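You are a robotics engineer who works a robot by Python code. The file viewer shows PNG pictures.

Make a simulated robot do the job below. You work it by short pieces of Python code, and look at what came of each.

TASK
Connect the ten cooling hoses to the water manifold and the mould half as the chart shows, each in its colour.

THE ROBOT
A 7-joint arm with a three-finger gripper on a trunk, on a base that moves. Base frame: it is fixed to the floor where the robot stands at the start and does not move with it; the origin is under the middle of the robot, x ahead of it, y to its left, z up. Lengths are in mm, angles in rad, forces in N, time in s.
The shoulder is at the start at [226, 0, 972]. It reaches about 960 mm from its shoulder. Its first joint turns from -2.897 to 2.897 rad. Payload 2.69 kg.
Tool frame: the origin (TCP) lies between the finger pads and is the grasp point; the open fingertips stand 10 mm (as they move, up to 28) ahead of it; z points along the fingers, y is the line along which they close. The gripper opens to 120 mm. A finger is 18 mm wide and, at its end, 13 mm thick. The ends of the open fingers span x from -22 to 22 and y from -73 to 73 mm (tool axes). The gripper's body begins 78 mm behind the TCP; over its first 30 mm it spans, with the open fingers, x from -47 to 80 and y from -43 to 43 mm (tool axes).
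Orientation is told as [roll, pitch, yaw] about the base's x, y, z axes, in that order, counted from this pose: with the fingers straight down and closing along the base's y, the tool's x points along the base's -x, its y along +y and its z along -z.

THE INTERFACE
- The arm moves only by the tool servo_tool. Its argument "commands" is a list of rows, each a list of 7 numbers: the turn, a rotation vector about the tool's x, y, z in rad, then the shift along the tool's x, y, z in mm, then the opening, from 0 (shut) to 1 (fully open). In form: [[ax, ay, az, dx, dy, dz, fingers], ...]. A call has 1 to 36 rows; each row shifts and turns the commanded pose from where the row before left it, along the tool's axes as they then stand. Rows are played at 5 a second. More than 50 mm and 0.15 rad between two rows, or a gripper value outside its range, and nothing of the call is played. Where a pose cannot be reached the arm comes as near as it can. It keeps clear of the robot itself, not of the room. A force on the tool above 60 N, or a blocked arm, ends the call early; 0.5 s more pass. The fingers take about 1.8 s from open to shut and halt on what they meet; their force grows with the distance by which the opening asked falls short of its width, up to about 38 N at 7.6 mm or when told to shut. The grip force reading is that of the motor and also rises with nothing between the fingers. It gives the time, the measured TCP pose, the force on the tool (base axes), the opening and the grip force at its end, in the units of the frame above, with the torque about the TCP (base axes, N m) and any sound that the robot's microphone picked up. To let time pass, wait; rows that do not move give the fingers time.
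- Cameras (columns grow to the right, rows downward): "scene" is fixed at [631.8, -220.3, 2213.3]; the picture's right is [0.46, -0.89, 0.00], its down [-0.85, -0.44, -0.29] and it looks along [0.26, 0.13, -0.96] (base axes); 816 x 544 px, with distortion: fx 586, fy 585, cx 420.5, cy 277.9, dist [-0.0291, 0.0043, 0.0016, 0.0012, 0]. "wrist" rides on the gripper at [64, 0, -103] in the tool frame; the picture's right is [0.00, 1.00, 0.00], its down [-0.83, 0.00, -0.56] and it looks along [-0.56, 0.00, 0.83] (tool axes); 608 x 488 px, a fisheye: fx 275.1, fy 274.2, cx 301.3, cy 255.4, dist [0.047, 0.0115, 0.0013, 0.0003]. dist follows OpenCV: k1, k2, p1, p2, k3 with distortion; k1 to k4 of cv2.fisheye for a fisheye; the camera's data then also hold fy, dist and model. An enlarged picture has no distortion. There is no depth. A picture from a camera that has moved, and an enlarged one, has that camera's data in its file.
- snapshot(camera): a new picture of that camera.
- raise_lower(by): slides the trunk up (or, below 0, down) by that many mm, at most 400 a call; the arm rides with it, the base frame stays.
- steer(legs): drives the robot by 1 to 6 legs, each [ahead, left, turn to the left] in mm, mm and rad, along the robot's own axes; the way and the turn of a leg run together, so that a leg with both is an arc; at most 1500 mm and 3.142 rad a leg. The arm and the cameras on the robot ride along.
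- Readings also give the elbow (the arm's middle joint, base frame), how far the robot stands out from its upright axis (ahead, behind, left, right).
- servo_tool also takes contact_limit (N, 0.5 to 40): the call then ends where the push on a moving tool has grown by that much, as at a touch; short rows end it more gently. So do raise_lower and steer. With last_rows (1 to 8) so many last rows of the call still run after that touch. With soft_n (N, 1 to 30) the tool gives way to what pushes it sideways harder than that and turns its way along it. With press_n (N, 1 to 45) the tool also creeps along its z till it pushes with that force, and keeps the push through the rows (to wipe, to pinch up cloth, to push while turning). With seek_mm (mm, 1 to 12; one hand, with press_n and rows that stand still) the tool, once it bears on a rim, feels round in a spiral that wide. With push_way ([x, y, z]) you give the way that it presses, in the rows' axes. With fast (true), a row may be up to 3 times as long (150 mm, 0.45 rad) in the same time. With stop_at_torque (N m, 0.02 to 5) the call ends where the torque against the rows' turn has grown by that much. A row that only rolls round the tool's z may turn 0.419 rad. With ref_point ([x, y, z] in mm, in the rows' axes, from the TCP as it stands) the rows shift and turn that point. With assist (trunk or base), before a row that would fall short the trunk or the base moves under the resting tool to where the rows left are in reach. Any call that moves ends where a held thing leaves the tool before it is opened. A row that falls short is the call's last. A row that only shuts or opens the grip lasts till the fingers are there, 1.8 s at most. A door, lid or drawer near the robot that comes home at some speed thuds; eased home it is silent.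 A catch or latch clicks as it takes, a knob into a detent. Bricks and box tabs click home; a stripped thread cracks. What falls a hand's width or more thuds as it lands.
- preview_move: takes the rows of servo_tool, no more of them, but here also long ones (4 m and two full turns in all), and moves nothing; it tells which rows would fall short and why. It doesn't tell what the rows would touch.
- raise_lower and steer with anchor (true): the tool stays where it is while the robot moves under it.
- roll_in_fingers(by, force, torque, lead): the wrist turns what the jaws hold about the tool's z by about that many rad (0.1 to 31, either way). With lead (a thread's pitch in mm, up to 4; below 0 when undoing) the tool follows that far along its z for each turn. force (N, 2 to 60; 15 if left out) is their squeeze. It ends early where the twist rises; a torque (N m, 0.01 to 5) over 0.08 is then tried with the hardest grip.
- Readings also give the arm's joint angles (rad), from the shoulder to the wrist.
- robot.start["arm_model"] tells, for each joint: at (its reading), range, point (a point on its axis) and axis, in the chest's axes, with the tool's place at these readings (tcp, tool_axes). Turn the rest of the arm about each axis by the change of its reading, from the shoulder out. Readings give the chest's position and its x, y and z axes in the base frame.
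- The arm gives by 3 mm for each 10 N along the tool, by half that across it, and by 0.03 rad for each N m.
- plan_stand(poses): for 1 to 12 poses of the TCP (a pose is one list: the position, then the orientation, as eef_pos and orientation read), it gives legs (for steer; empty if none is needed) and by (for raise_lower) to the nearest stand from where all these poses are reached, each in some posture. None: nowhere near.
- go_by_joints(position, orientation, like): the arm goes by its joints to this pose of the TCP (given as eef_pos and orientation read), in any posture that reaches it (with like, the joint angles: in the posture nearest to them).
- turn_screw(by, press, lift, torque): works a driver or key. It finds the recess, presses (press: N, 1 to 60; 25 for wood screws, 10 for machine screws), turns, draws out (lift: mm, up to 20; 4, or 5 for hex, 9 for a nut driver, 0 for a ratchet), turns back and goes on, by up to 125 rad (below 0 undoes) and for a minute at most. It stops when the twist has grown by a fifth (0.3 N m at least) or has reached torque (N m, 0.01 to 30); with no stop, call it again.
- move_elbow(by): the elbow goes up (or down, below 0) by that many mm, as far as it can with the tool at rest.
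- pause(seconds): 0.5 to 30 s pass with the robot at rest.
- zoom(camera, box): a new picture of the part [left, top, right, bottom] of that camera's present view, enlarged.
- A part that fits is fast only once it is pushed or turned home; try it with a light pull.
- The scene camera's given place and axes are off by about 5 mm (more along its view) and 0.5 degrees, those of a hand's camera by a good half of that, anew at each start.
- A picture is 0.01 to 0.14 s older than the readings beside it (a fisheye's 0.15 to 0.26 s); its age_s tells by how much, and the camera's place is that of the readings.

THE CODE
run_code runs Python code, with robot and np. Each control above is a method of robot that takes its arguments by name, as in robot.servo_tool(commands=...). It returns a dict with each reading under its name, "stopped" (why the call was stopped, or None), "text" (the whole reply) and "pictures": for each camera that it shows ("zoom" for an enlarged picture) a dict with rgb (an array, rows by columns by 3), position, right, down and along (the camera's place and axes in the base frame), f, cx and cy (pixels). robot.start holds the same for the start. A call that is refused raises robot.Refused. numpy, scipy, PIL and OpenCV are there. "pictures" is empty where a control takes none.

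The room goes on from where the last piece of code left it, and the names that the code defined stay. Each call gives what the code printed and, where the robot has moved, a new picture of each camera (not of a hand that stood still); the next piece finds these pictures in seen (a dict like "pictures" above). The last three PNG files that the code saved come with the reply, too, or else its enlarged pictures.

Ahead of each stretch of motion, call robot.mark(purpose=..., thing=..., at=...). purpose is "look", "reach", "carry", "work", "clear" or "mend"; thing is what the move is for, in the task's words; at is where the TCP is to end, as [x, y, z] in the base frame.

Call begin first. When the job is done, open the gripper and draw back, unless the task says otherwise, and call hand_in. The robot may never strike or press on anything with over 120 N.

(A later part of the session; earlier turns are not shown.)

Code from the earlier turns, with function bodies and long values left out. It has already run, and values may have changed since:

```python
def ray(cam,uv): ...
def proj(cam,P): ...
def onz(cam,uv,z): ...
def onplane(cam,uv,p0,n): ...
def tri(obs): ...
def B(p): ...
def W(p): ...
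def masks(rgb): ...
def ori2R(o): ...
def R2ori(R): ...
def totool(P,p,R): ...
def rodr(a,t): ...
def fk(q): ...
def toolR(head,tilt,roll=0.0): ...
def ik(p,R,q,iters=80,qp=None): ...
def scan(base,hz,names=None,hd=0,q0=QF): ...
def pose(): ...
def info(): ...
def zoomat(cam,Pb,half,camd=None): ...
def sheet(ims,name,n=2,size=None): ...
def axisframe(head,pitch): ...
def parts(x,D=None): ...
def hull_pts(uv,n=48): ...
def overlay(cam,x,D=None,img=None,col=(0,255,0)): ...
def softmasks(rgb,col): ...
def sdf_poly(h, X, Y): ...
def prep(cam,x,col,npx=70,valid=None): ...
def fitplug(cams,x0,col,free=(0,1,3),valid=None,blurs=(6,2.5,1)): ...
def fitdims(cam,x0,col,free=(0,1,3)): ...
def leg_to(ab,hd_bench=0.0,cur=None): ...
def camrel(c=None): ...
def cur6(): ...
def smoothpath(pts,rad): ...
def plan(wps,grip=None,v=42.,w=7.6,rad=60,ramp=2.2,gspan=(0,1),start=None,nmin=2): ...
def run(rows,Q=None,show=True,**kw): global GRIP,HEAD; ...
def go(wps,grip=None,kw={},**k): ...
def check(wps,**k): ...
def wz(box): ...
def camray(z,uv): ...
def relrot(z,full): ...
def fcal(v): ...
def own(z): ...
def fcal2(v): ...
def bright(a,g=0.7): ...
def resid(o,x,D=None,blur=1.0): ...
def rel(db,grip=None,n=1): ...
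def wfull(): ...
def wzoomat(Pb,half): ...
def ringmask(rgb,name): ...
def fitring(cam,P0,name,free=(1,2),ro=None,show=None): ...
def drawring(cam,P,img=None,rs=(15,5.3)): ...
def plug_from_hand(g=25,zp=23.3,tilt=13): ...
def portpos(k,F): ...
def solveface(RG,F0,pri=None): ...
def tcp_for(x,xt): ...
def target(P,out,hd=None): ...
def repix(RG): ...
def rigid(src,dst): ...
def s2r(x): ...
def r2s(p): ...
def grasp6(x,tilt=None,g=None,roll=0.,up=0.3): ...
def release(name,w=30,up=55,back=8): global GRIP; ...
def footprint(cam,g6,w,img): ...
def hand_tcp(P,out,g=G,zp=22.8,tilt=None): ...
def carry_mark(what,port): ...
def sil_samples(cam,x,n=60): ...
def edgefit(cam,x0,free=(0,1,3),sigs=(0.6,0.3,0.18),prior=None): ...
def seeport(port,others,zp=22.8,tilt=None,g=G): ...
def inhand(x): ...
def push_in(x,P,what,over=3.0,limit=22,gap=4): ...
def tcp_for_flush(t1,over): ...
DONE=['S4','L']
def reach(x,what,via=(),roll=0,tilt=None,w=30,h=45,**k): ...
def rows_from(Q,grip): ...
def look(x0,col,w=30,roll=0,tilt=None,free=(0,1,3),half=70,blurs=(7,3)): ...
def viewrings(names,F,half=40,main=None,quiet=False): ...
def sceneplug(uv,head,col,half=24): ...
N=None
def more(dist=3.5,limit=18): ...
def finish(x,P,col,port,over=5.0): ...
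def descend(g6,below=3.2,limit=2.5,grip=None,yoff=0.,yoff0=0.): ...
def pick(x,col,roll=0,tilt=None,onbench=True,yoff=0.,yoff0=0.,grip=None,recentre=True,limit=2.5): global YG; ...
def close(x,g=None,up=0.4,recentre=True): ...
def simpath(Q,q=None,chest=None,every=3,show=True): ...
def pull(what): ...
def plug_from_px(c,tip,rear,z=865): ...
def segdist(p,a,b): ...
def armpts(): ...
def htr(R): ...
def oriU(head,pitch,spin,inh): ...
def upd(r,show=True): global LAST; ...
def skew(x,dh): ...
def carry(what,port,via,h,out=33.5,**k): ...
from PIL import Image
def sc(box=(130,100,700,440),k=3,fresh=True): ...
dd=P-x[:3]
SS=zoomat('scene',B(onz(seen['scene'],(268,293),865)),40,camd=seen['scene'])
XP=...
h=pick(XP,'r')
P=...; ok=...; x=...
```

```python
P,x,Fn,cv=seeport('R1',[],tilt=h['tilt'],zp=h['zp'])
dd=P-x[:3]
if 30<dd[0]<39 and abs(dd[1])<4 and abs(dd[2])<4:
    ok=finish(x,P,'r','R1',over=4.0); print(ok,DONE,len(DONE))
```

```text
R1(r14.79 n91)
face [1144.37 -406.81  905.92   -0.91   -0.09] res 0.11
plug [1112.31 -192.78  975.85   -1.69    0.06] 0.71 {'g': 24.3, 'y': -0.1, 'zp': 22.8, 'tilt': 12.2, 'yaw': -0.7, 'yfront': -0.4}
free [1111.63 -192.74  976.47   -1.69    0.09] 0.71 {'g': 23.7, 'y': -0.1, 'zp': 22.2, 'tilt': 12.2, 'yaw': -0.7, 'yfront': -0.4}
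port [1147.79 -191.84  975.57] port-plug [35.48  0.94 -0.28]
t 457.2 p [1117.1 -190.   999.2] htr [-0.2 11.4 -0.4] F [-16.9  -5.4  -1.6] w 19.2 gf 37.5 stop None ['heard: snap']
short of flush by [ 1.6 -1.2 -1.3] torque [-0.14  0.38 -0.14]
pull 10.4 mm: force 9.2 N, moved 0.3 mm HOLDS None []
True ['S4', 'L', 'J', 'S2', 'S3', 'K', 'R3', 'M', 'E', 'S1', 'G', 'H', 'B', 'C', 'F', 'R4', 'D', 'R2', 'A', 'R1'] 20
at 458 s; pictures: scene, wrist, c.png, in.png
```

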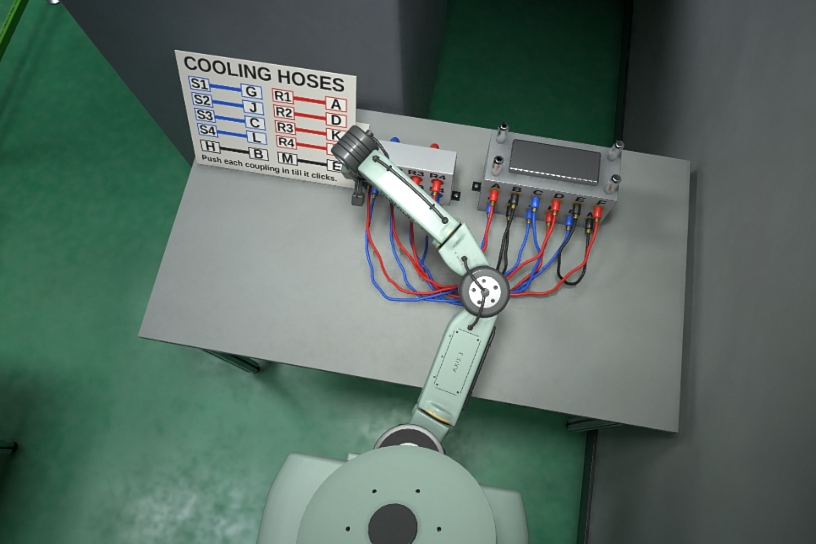

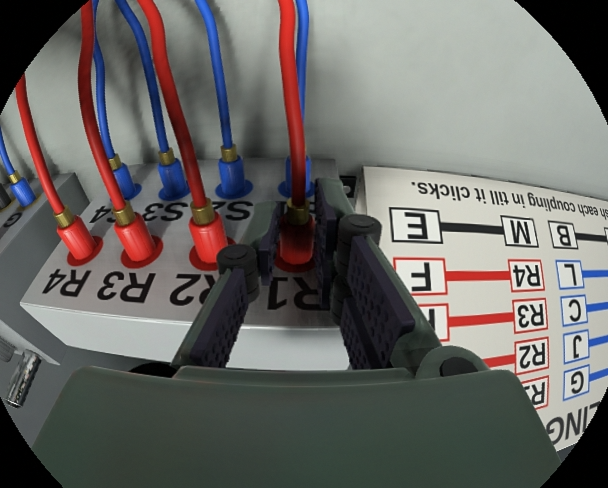

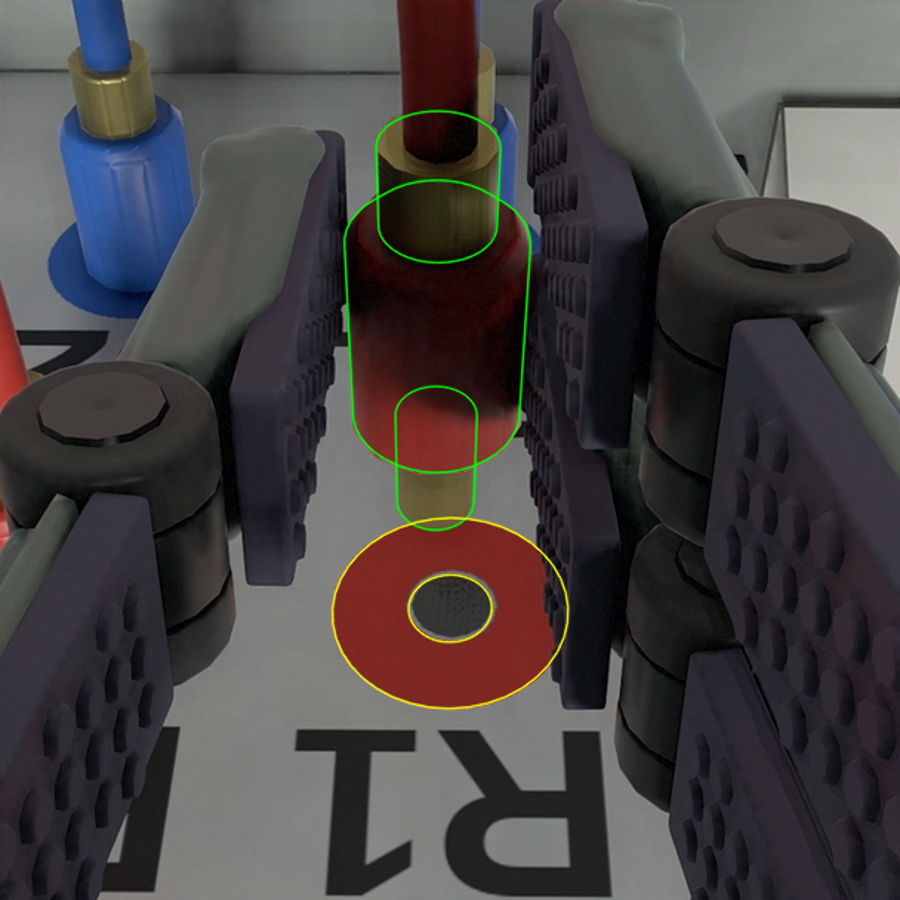

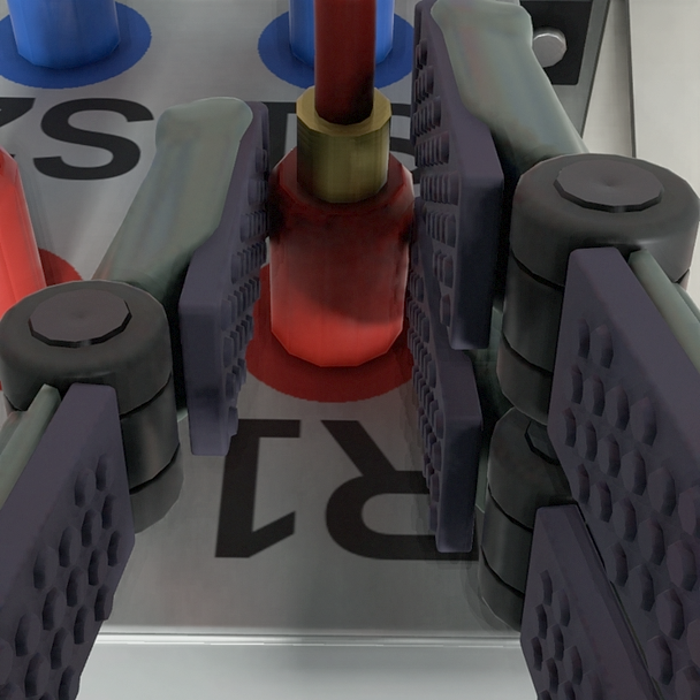

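```python
release('red coupling in R1',back=15,up=55)
tgt=[880,-230,1140,-1,14,0]
robot.mark(purpose='clear',thing='the connected hoses',at=W(np.array(tgt[:3],float)).tolist())
rows,Q=plan([[1030,-200,1105,-1,12,0],tgt],grip=1.0,rad=70,v=36,gspan=(0.15,0.95))
pv=robot.preview_move(commands=rows)['text']; print(pv); o=simpath(Q)
if 'every' in pv:
    r=run(rows+[[0,0,0,0,0,0,1.0]]*2,np.r_[Q,Q[-1:],Q[-1:]]); info()
def sv(box,name,w=1400):
    c=robot.zoom(camera='scene',box=list(box))['pictures']['zoom']; im=Image.fromarray(c['rgb']); im.resize((w,int(w*im.size[1]/im.size[0])),Image.LANCZOS).save(name)
sv((345,135,645,335),'all.png'); sv((345,135,480,225),'man.png',1100); sv((470,155,630,262),'mould.png',1200)
```

```text
t 460.4 p [1096.4 -190.2 1054.3] htr [-0.3 12.1  0.1] F [-0.9  0.1 -1. ] w 29.6 gf 0.1 stop None []
every row is in reach
0 [1090. -191. 1059.   -0.   12.    0.] err 0 [ 0.37  1.95 -1.33  1.32  1.71 -1.77  1.  ] m 0.21 elb [ 841. -468. 1169.] wr [1041. -191. 1289.]
3 [1010. -204. 1106.   -1.   12.    0.] err 0 [ 0.5   2.02 -1.19  1.54  1.83 -1.85  1.17] m 0.14 elb [ 815. -504. 1196.] wr [ 960. -204. 1336.]
6 [ 910. -224. 1133.   -1.   14.    0.] err 0 [ 0.66  2.07 -0.99  1.81  1.99 -1.89  1.36] m 0.10 elb [ 781. -545. 1215.] wr [ 855. -223. 1362.]
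8 [ 880. -230. 1140.   -1.   14.    0.] err 0 [ 0.7   2.08 -0.93  1.88  2.04 -1.9   1.42] m 0.08 elb [ 770. -555. 1221.] wr [ 823. -229. 1368.]
t 462.7 p [ 881.6 -230.8 1138.9] htr [-0.8 14.2  0.1] F [ 0.   0.1 -0.2] w 120.3 gf 0.2 stop None ['mean force: [-0.29, -0.58, 0.33]']
q [0.714, 2.093, -0.941, 1.888, 2.047, -1.874, 1.407] elbow [ 766. -557. 1226.] trunk [-606.0, 8.0] base [398.7, -273.2, 0.301] chest [ 420. -380. 1028.]
at 463 s; pictures: scene, wrist, all.png, man.png, mould.png
```

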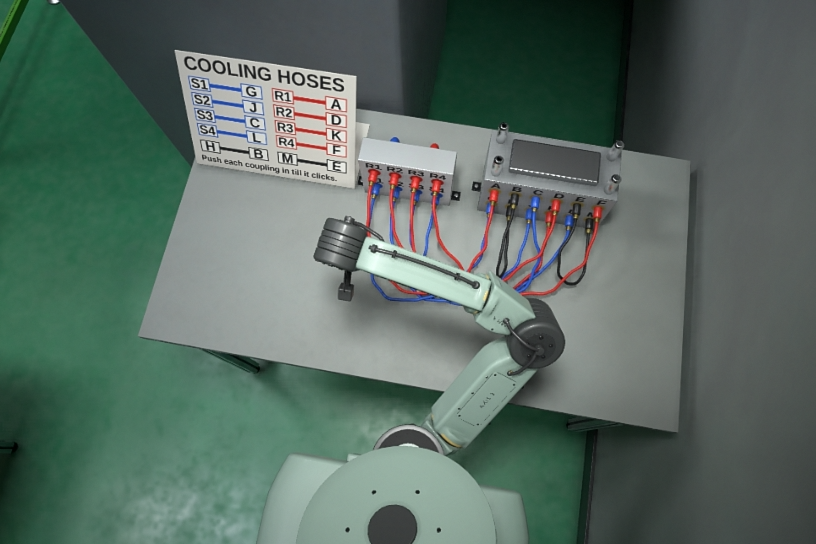

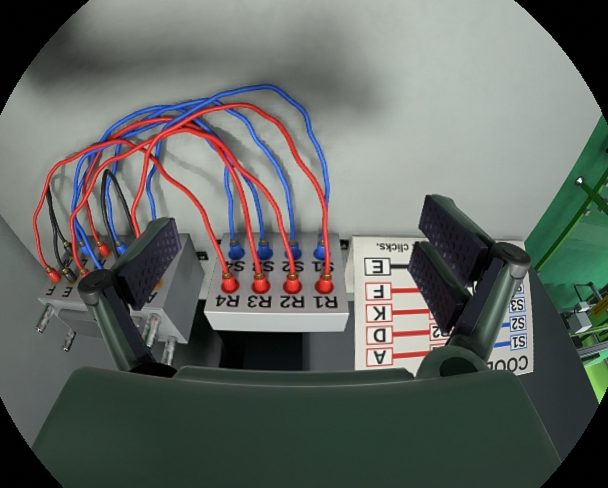

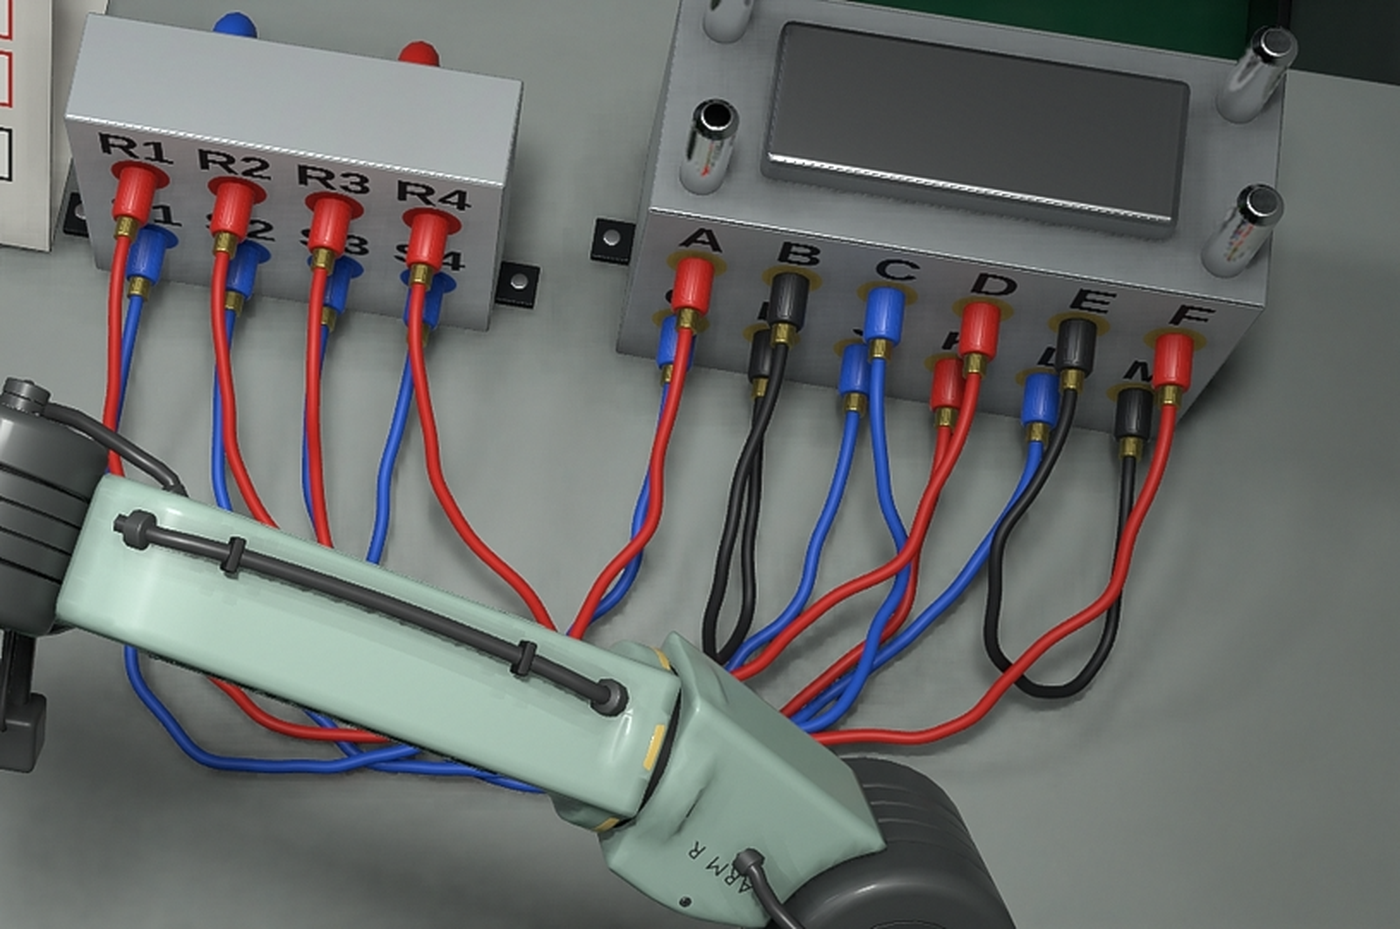

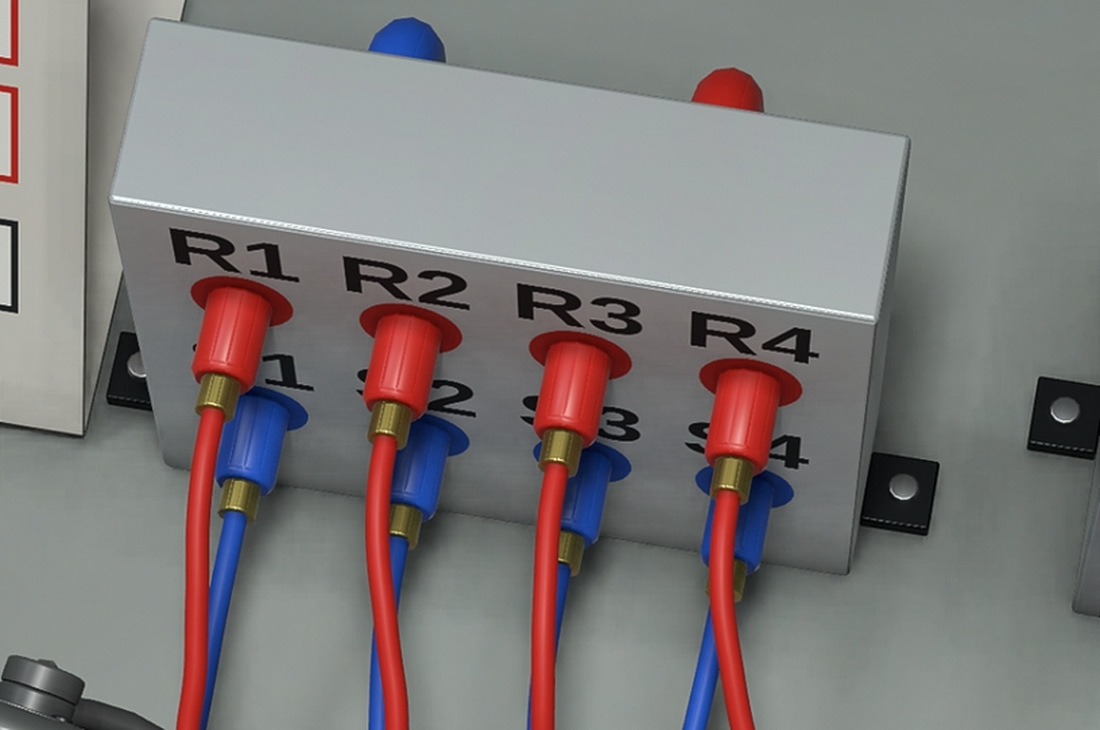

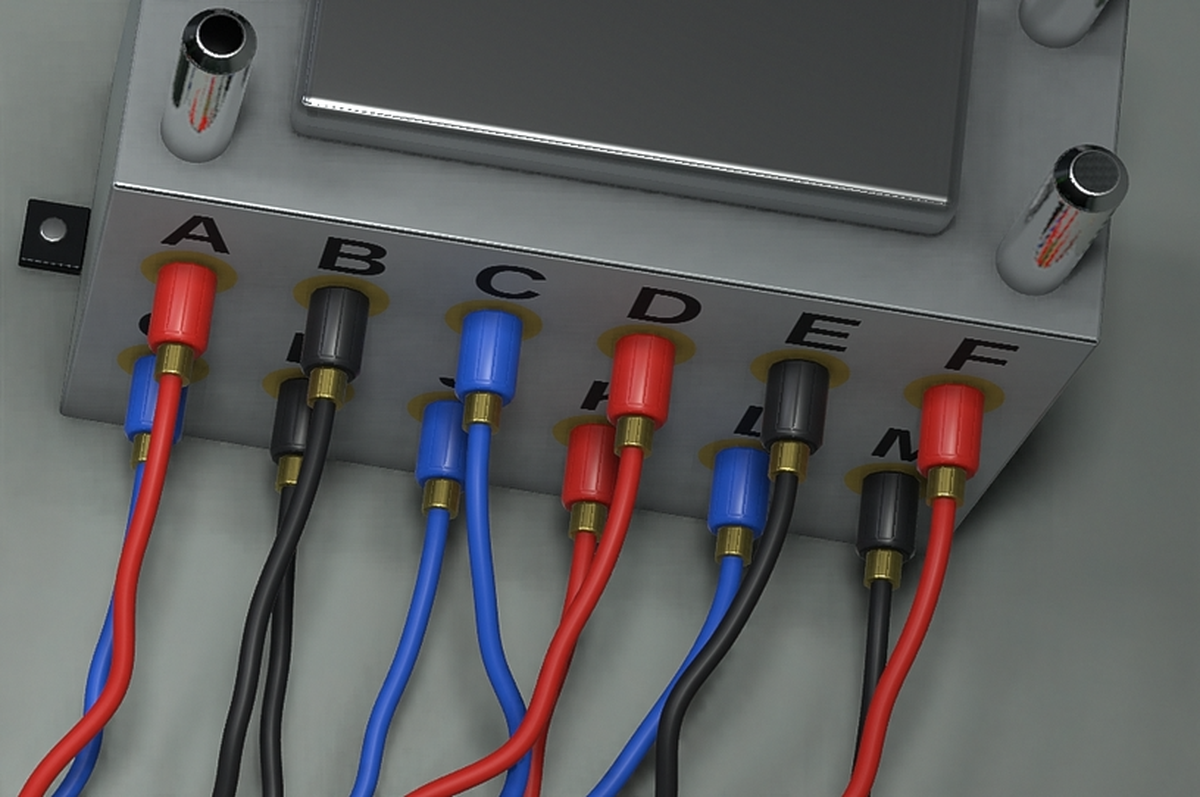

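```python
c=robot.zoom(camera='wrist',box=[25,65,355,315])['pictures']['zoom']
im=Image.fromarray(c['rgb']).rotate(180); im.resize((1500,int(1500*im.size[1]/im.size[0])),Image.LANCZOS).save('trace.png')
c=robot.zoom(camera='wrist',box=[60,70,270,220])['pictures']['zoom']
im=Image.fromarray(c['rgb']).rotate(180); im.resize((1500,int(1500*im.size[1]/im.size[0])),Image.LANCZOS).save('trace2.png')
sv((165,40,375,195),'chart.png',900)
```

```text
at 463 s; pictures: trace.png, trace2.png, chart.png
```

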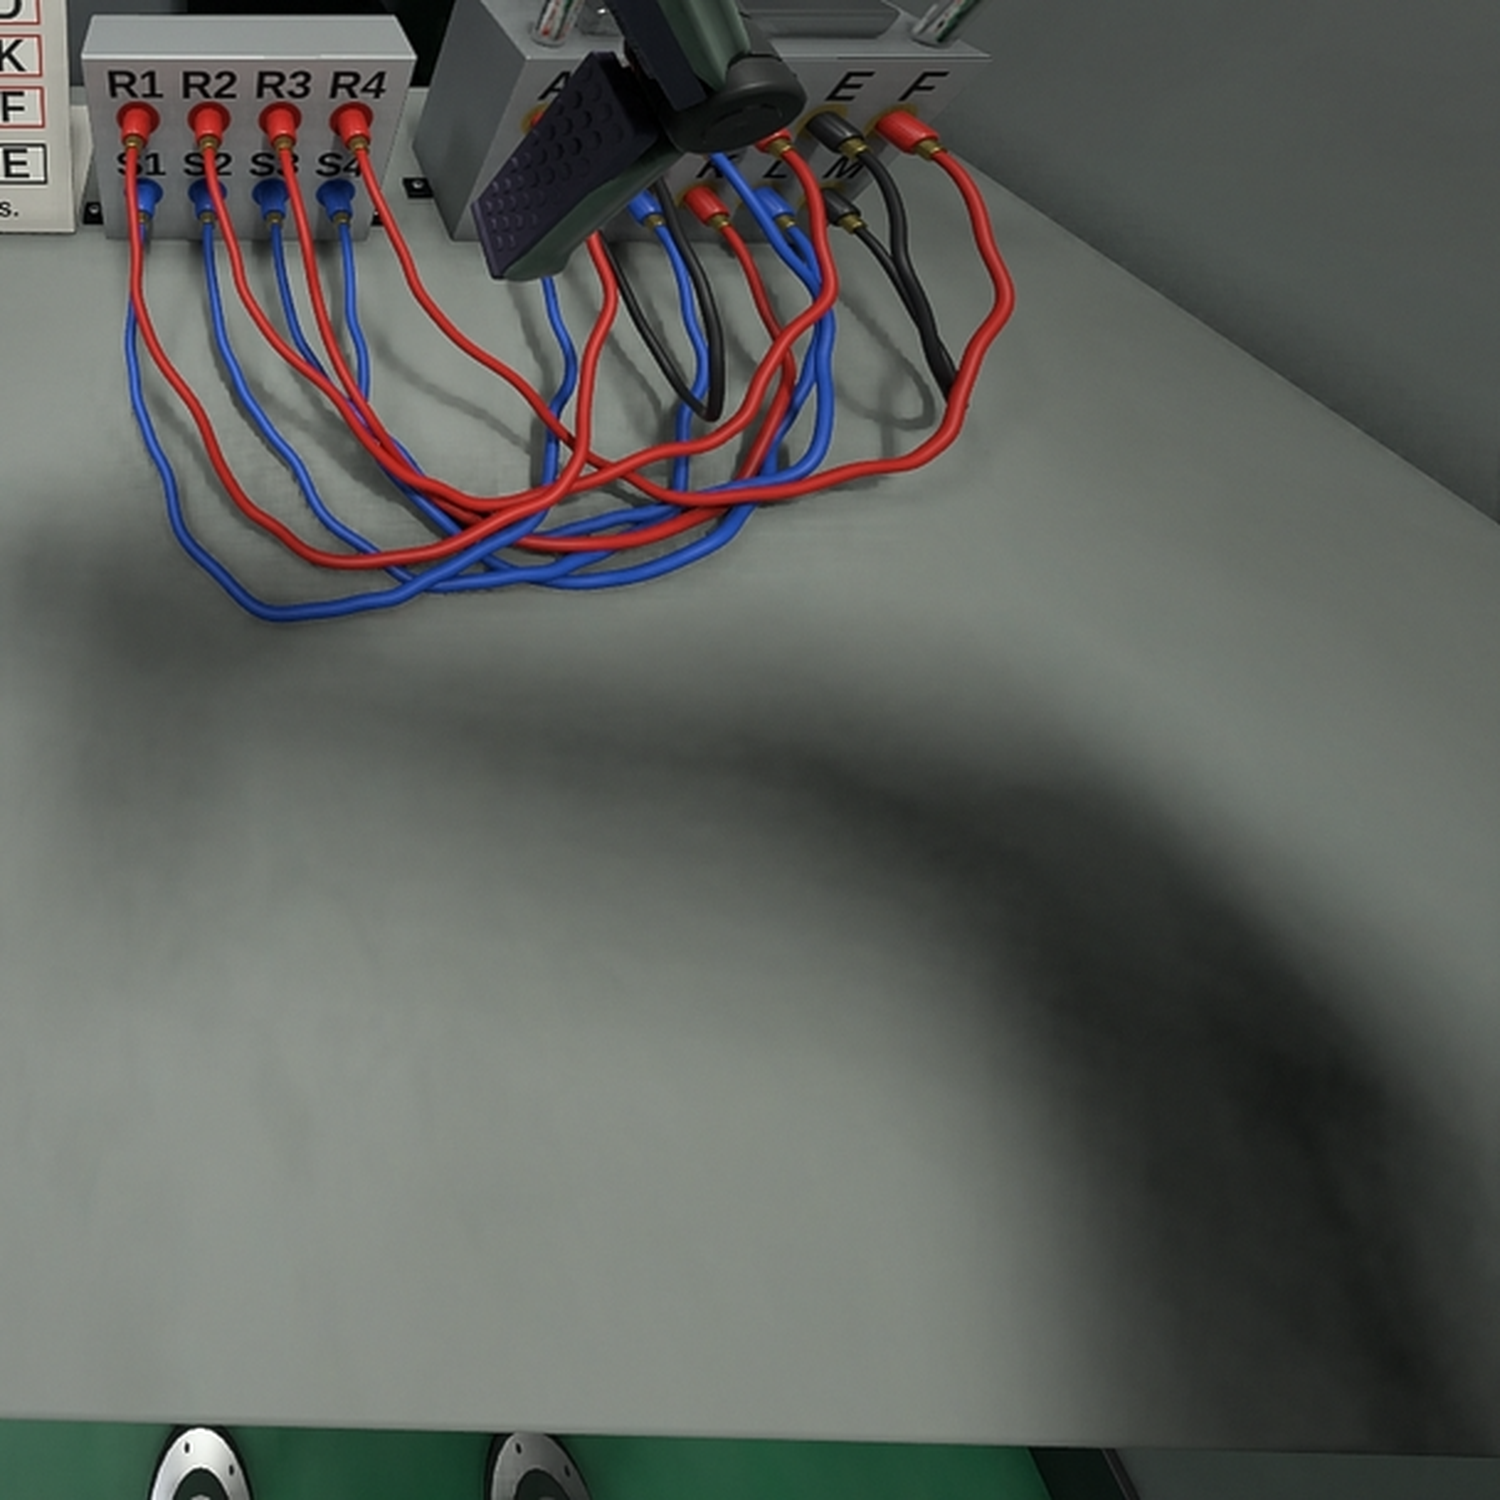

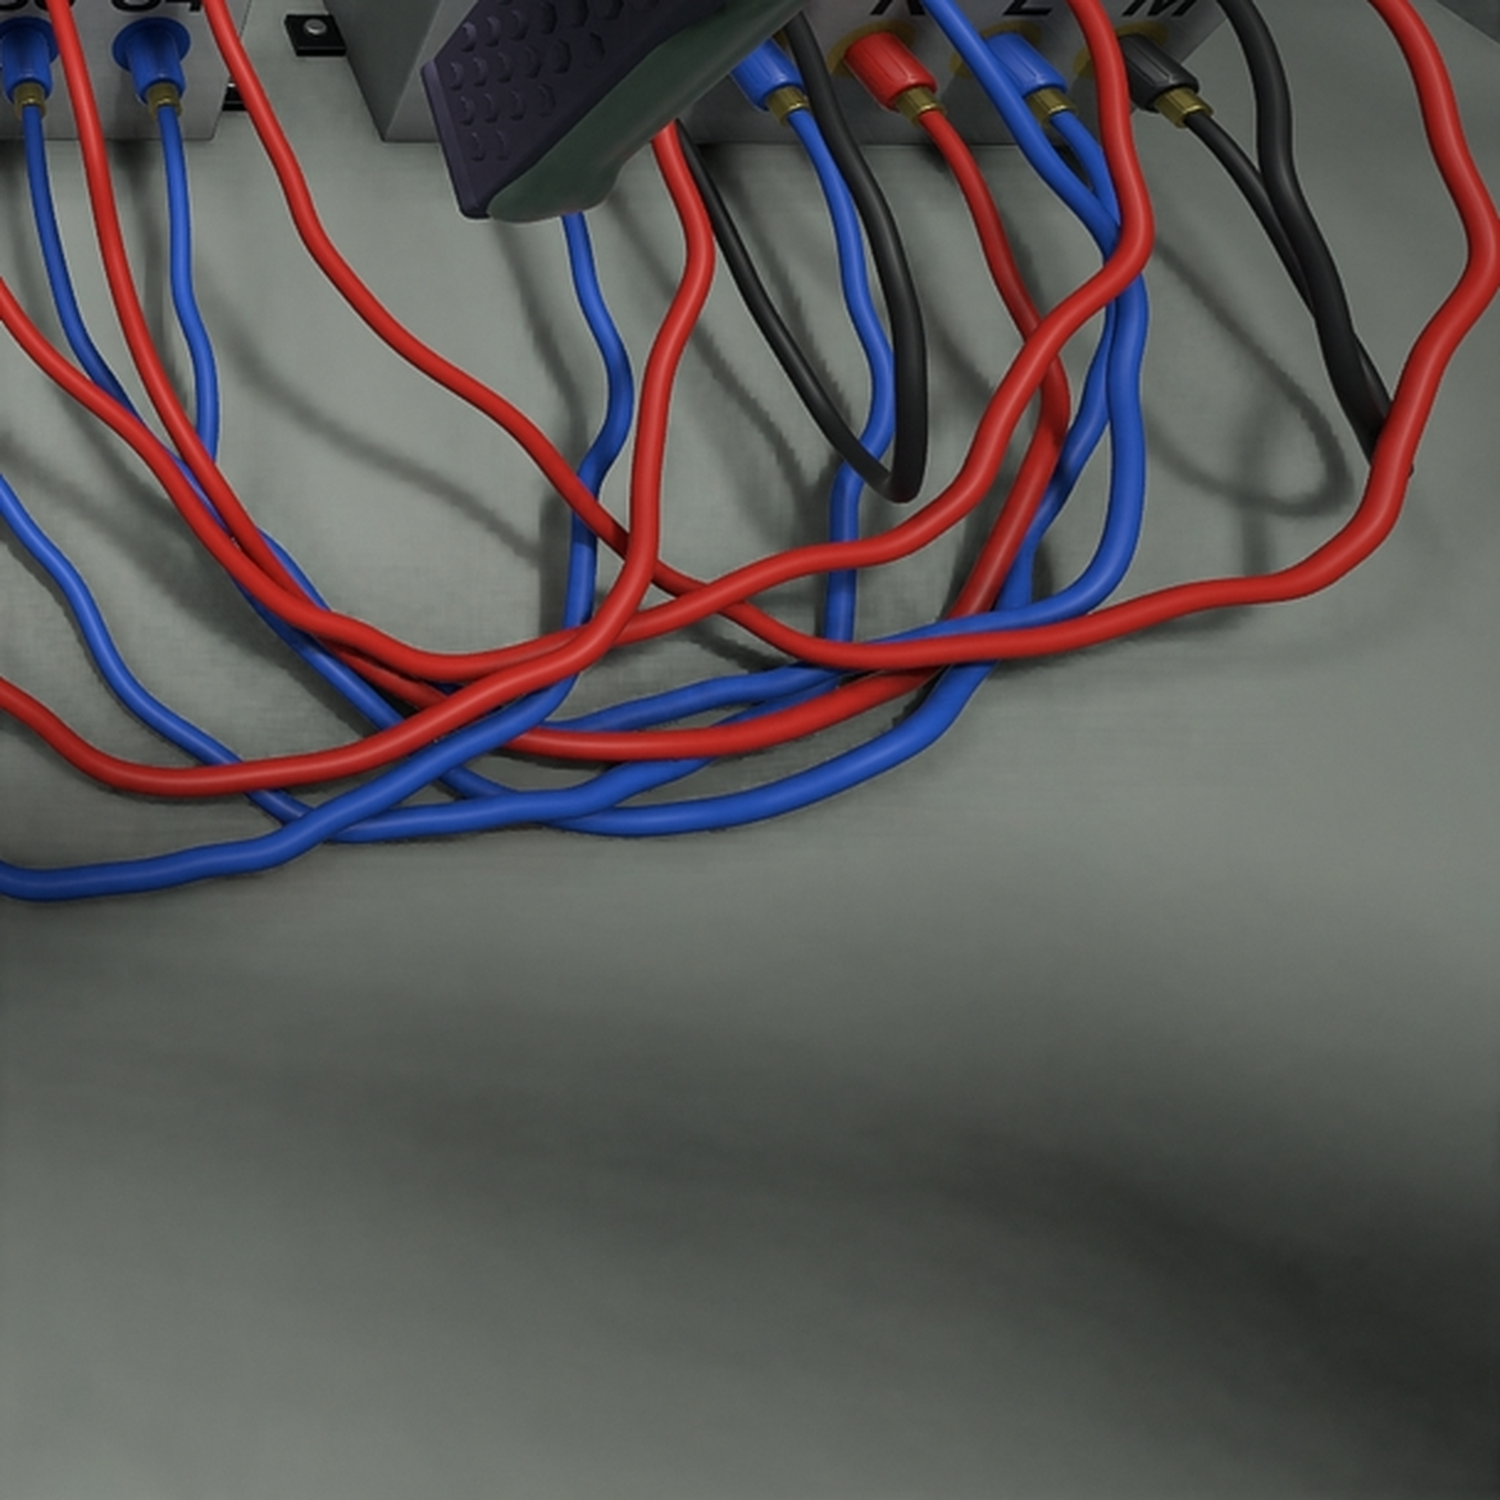

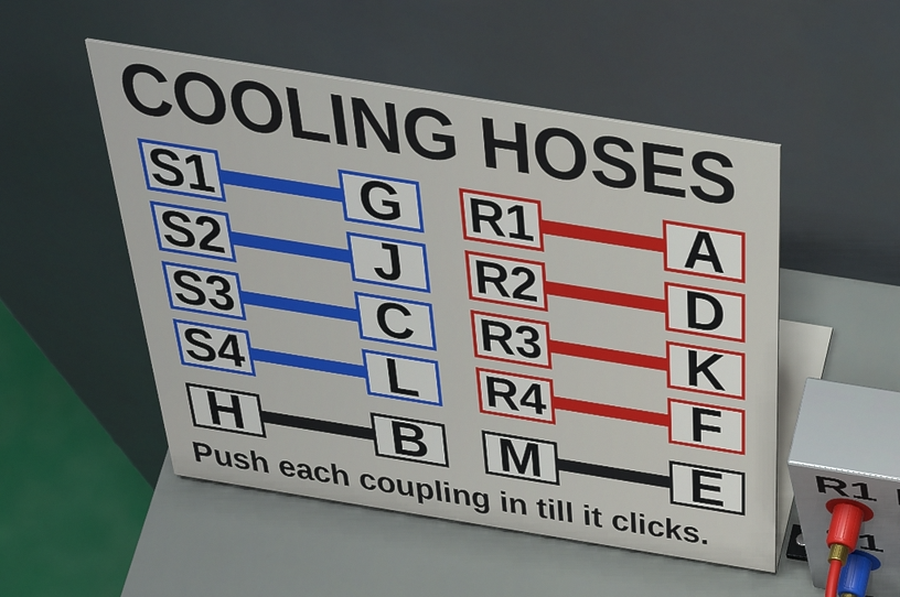

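Request:
hand_in()

```text
Handed in.
```

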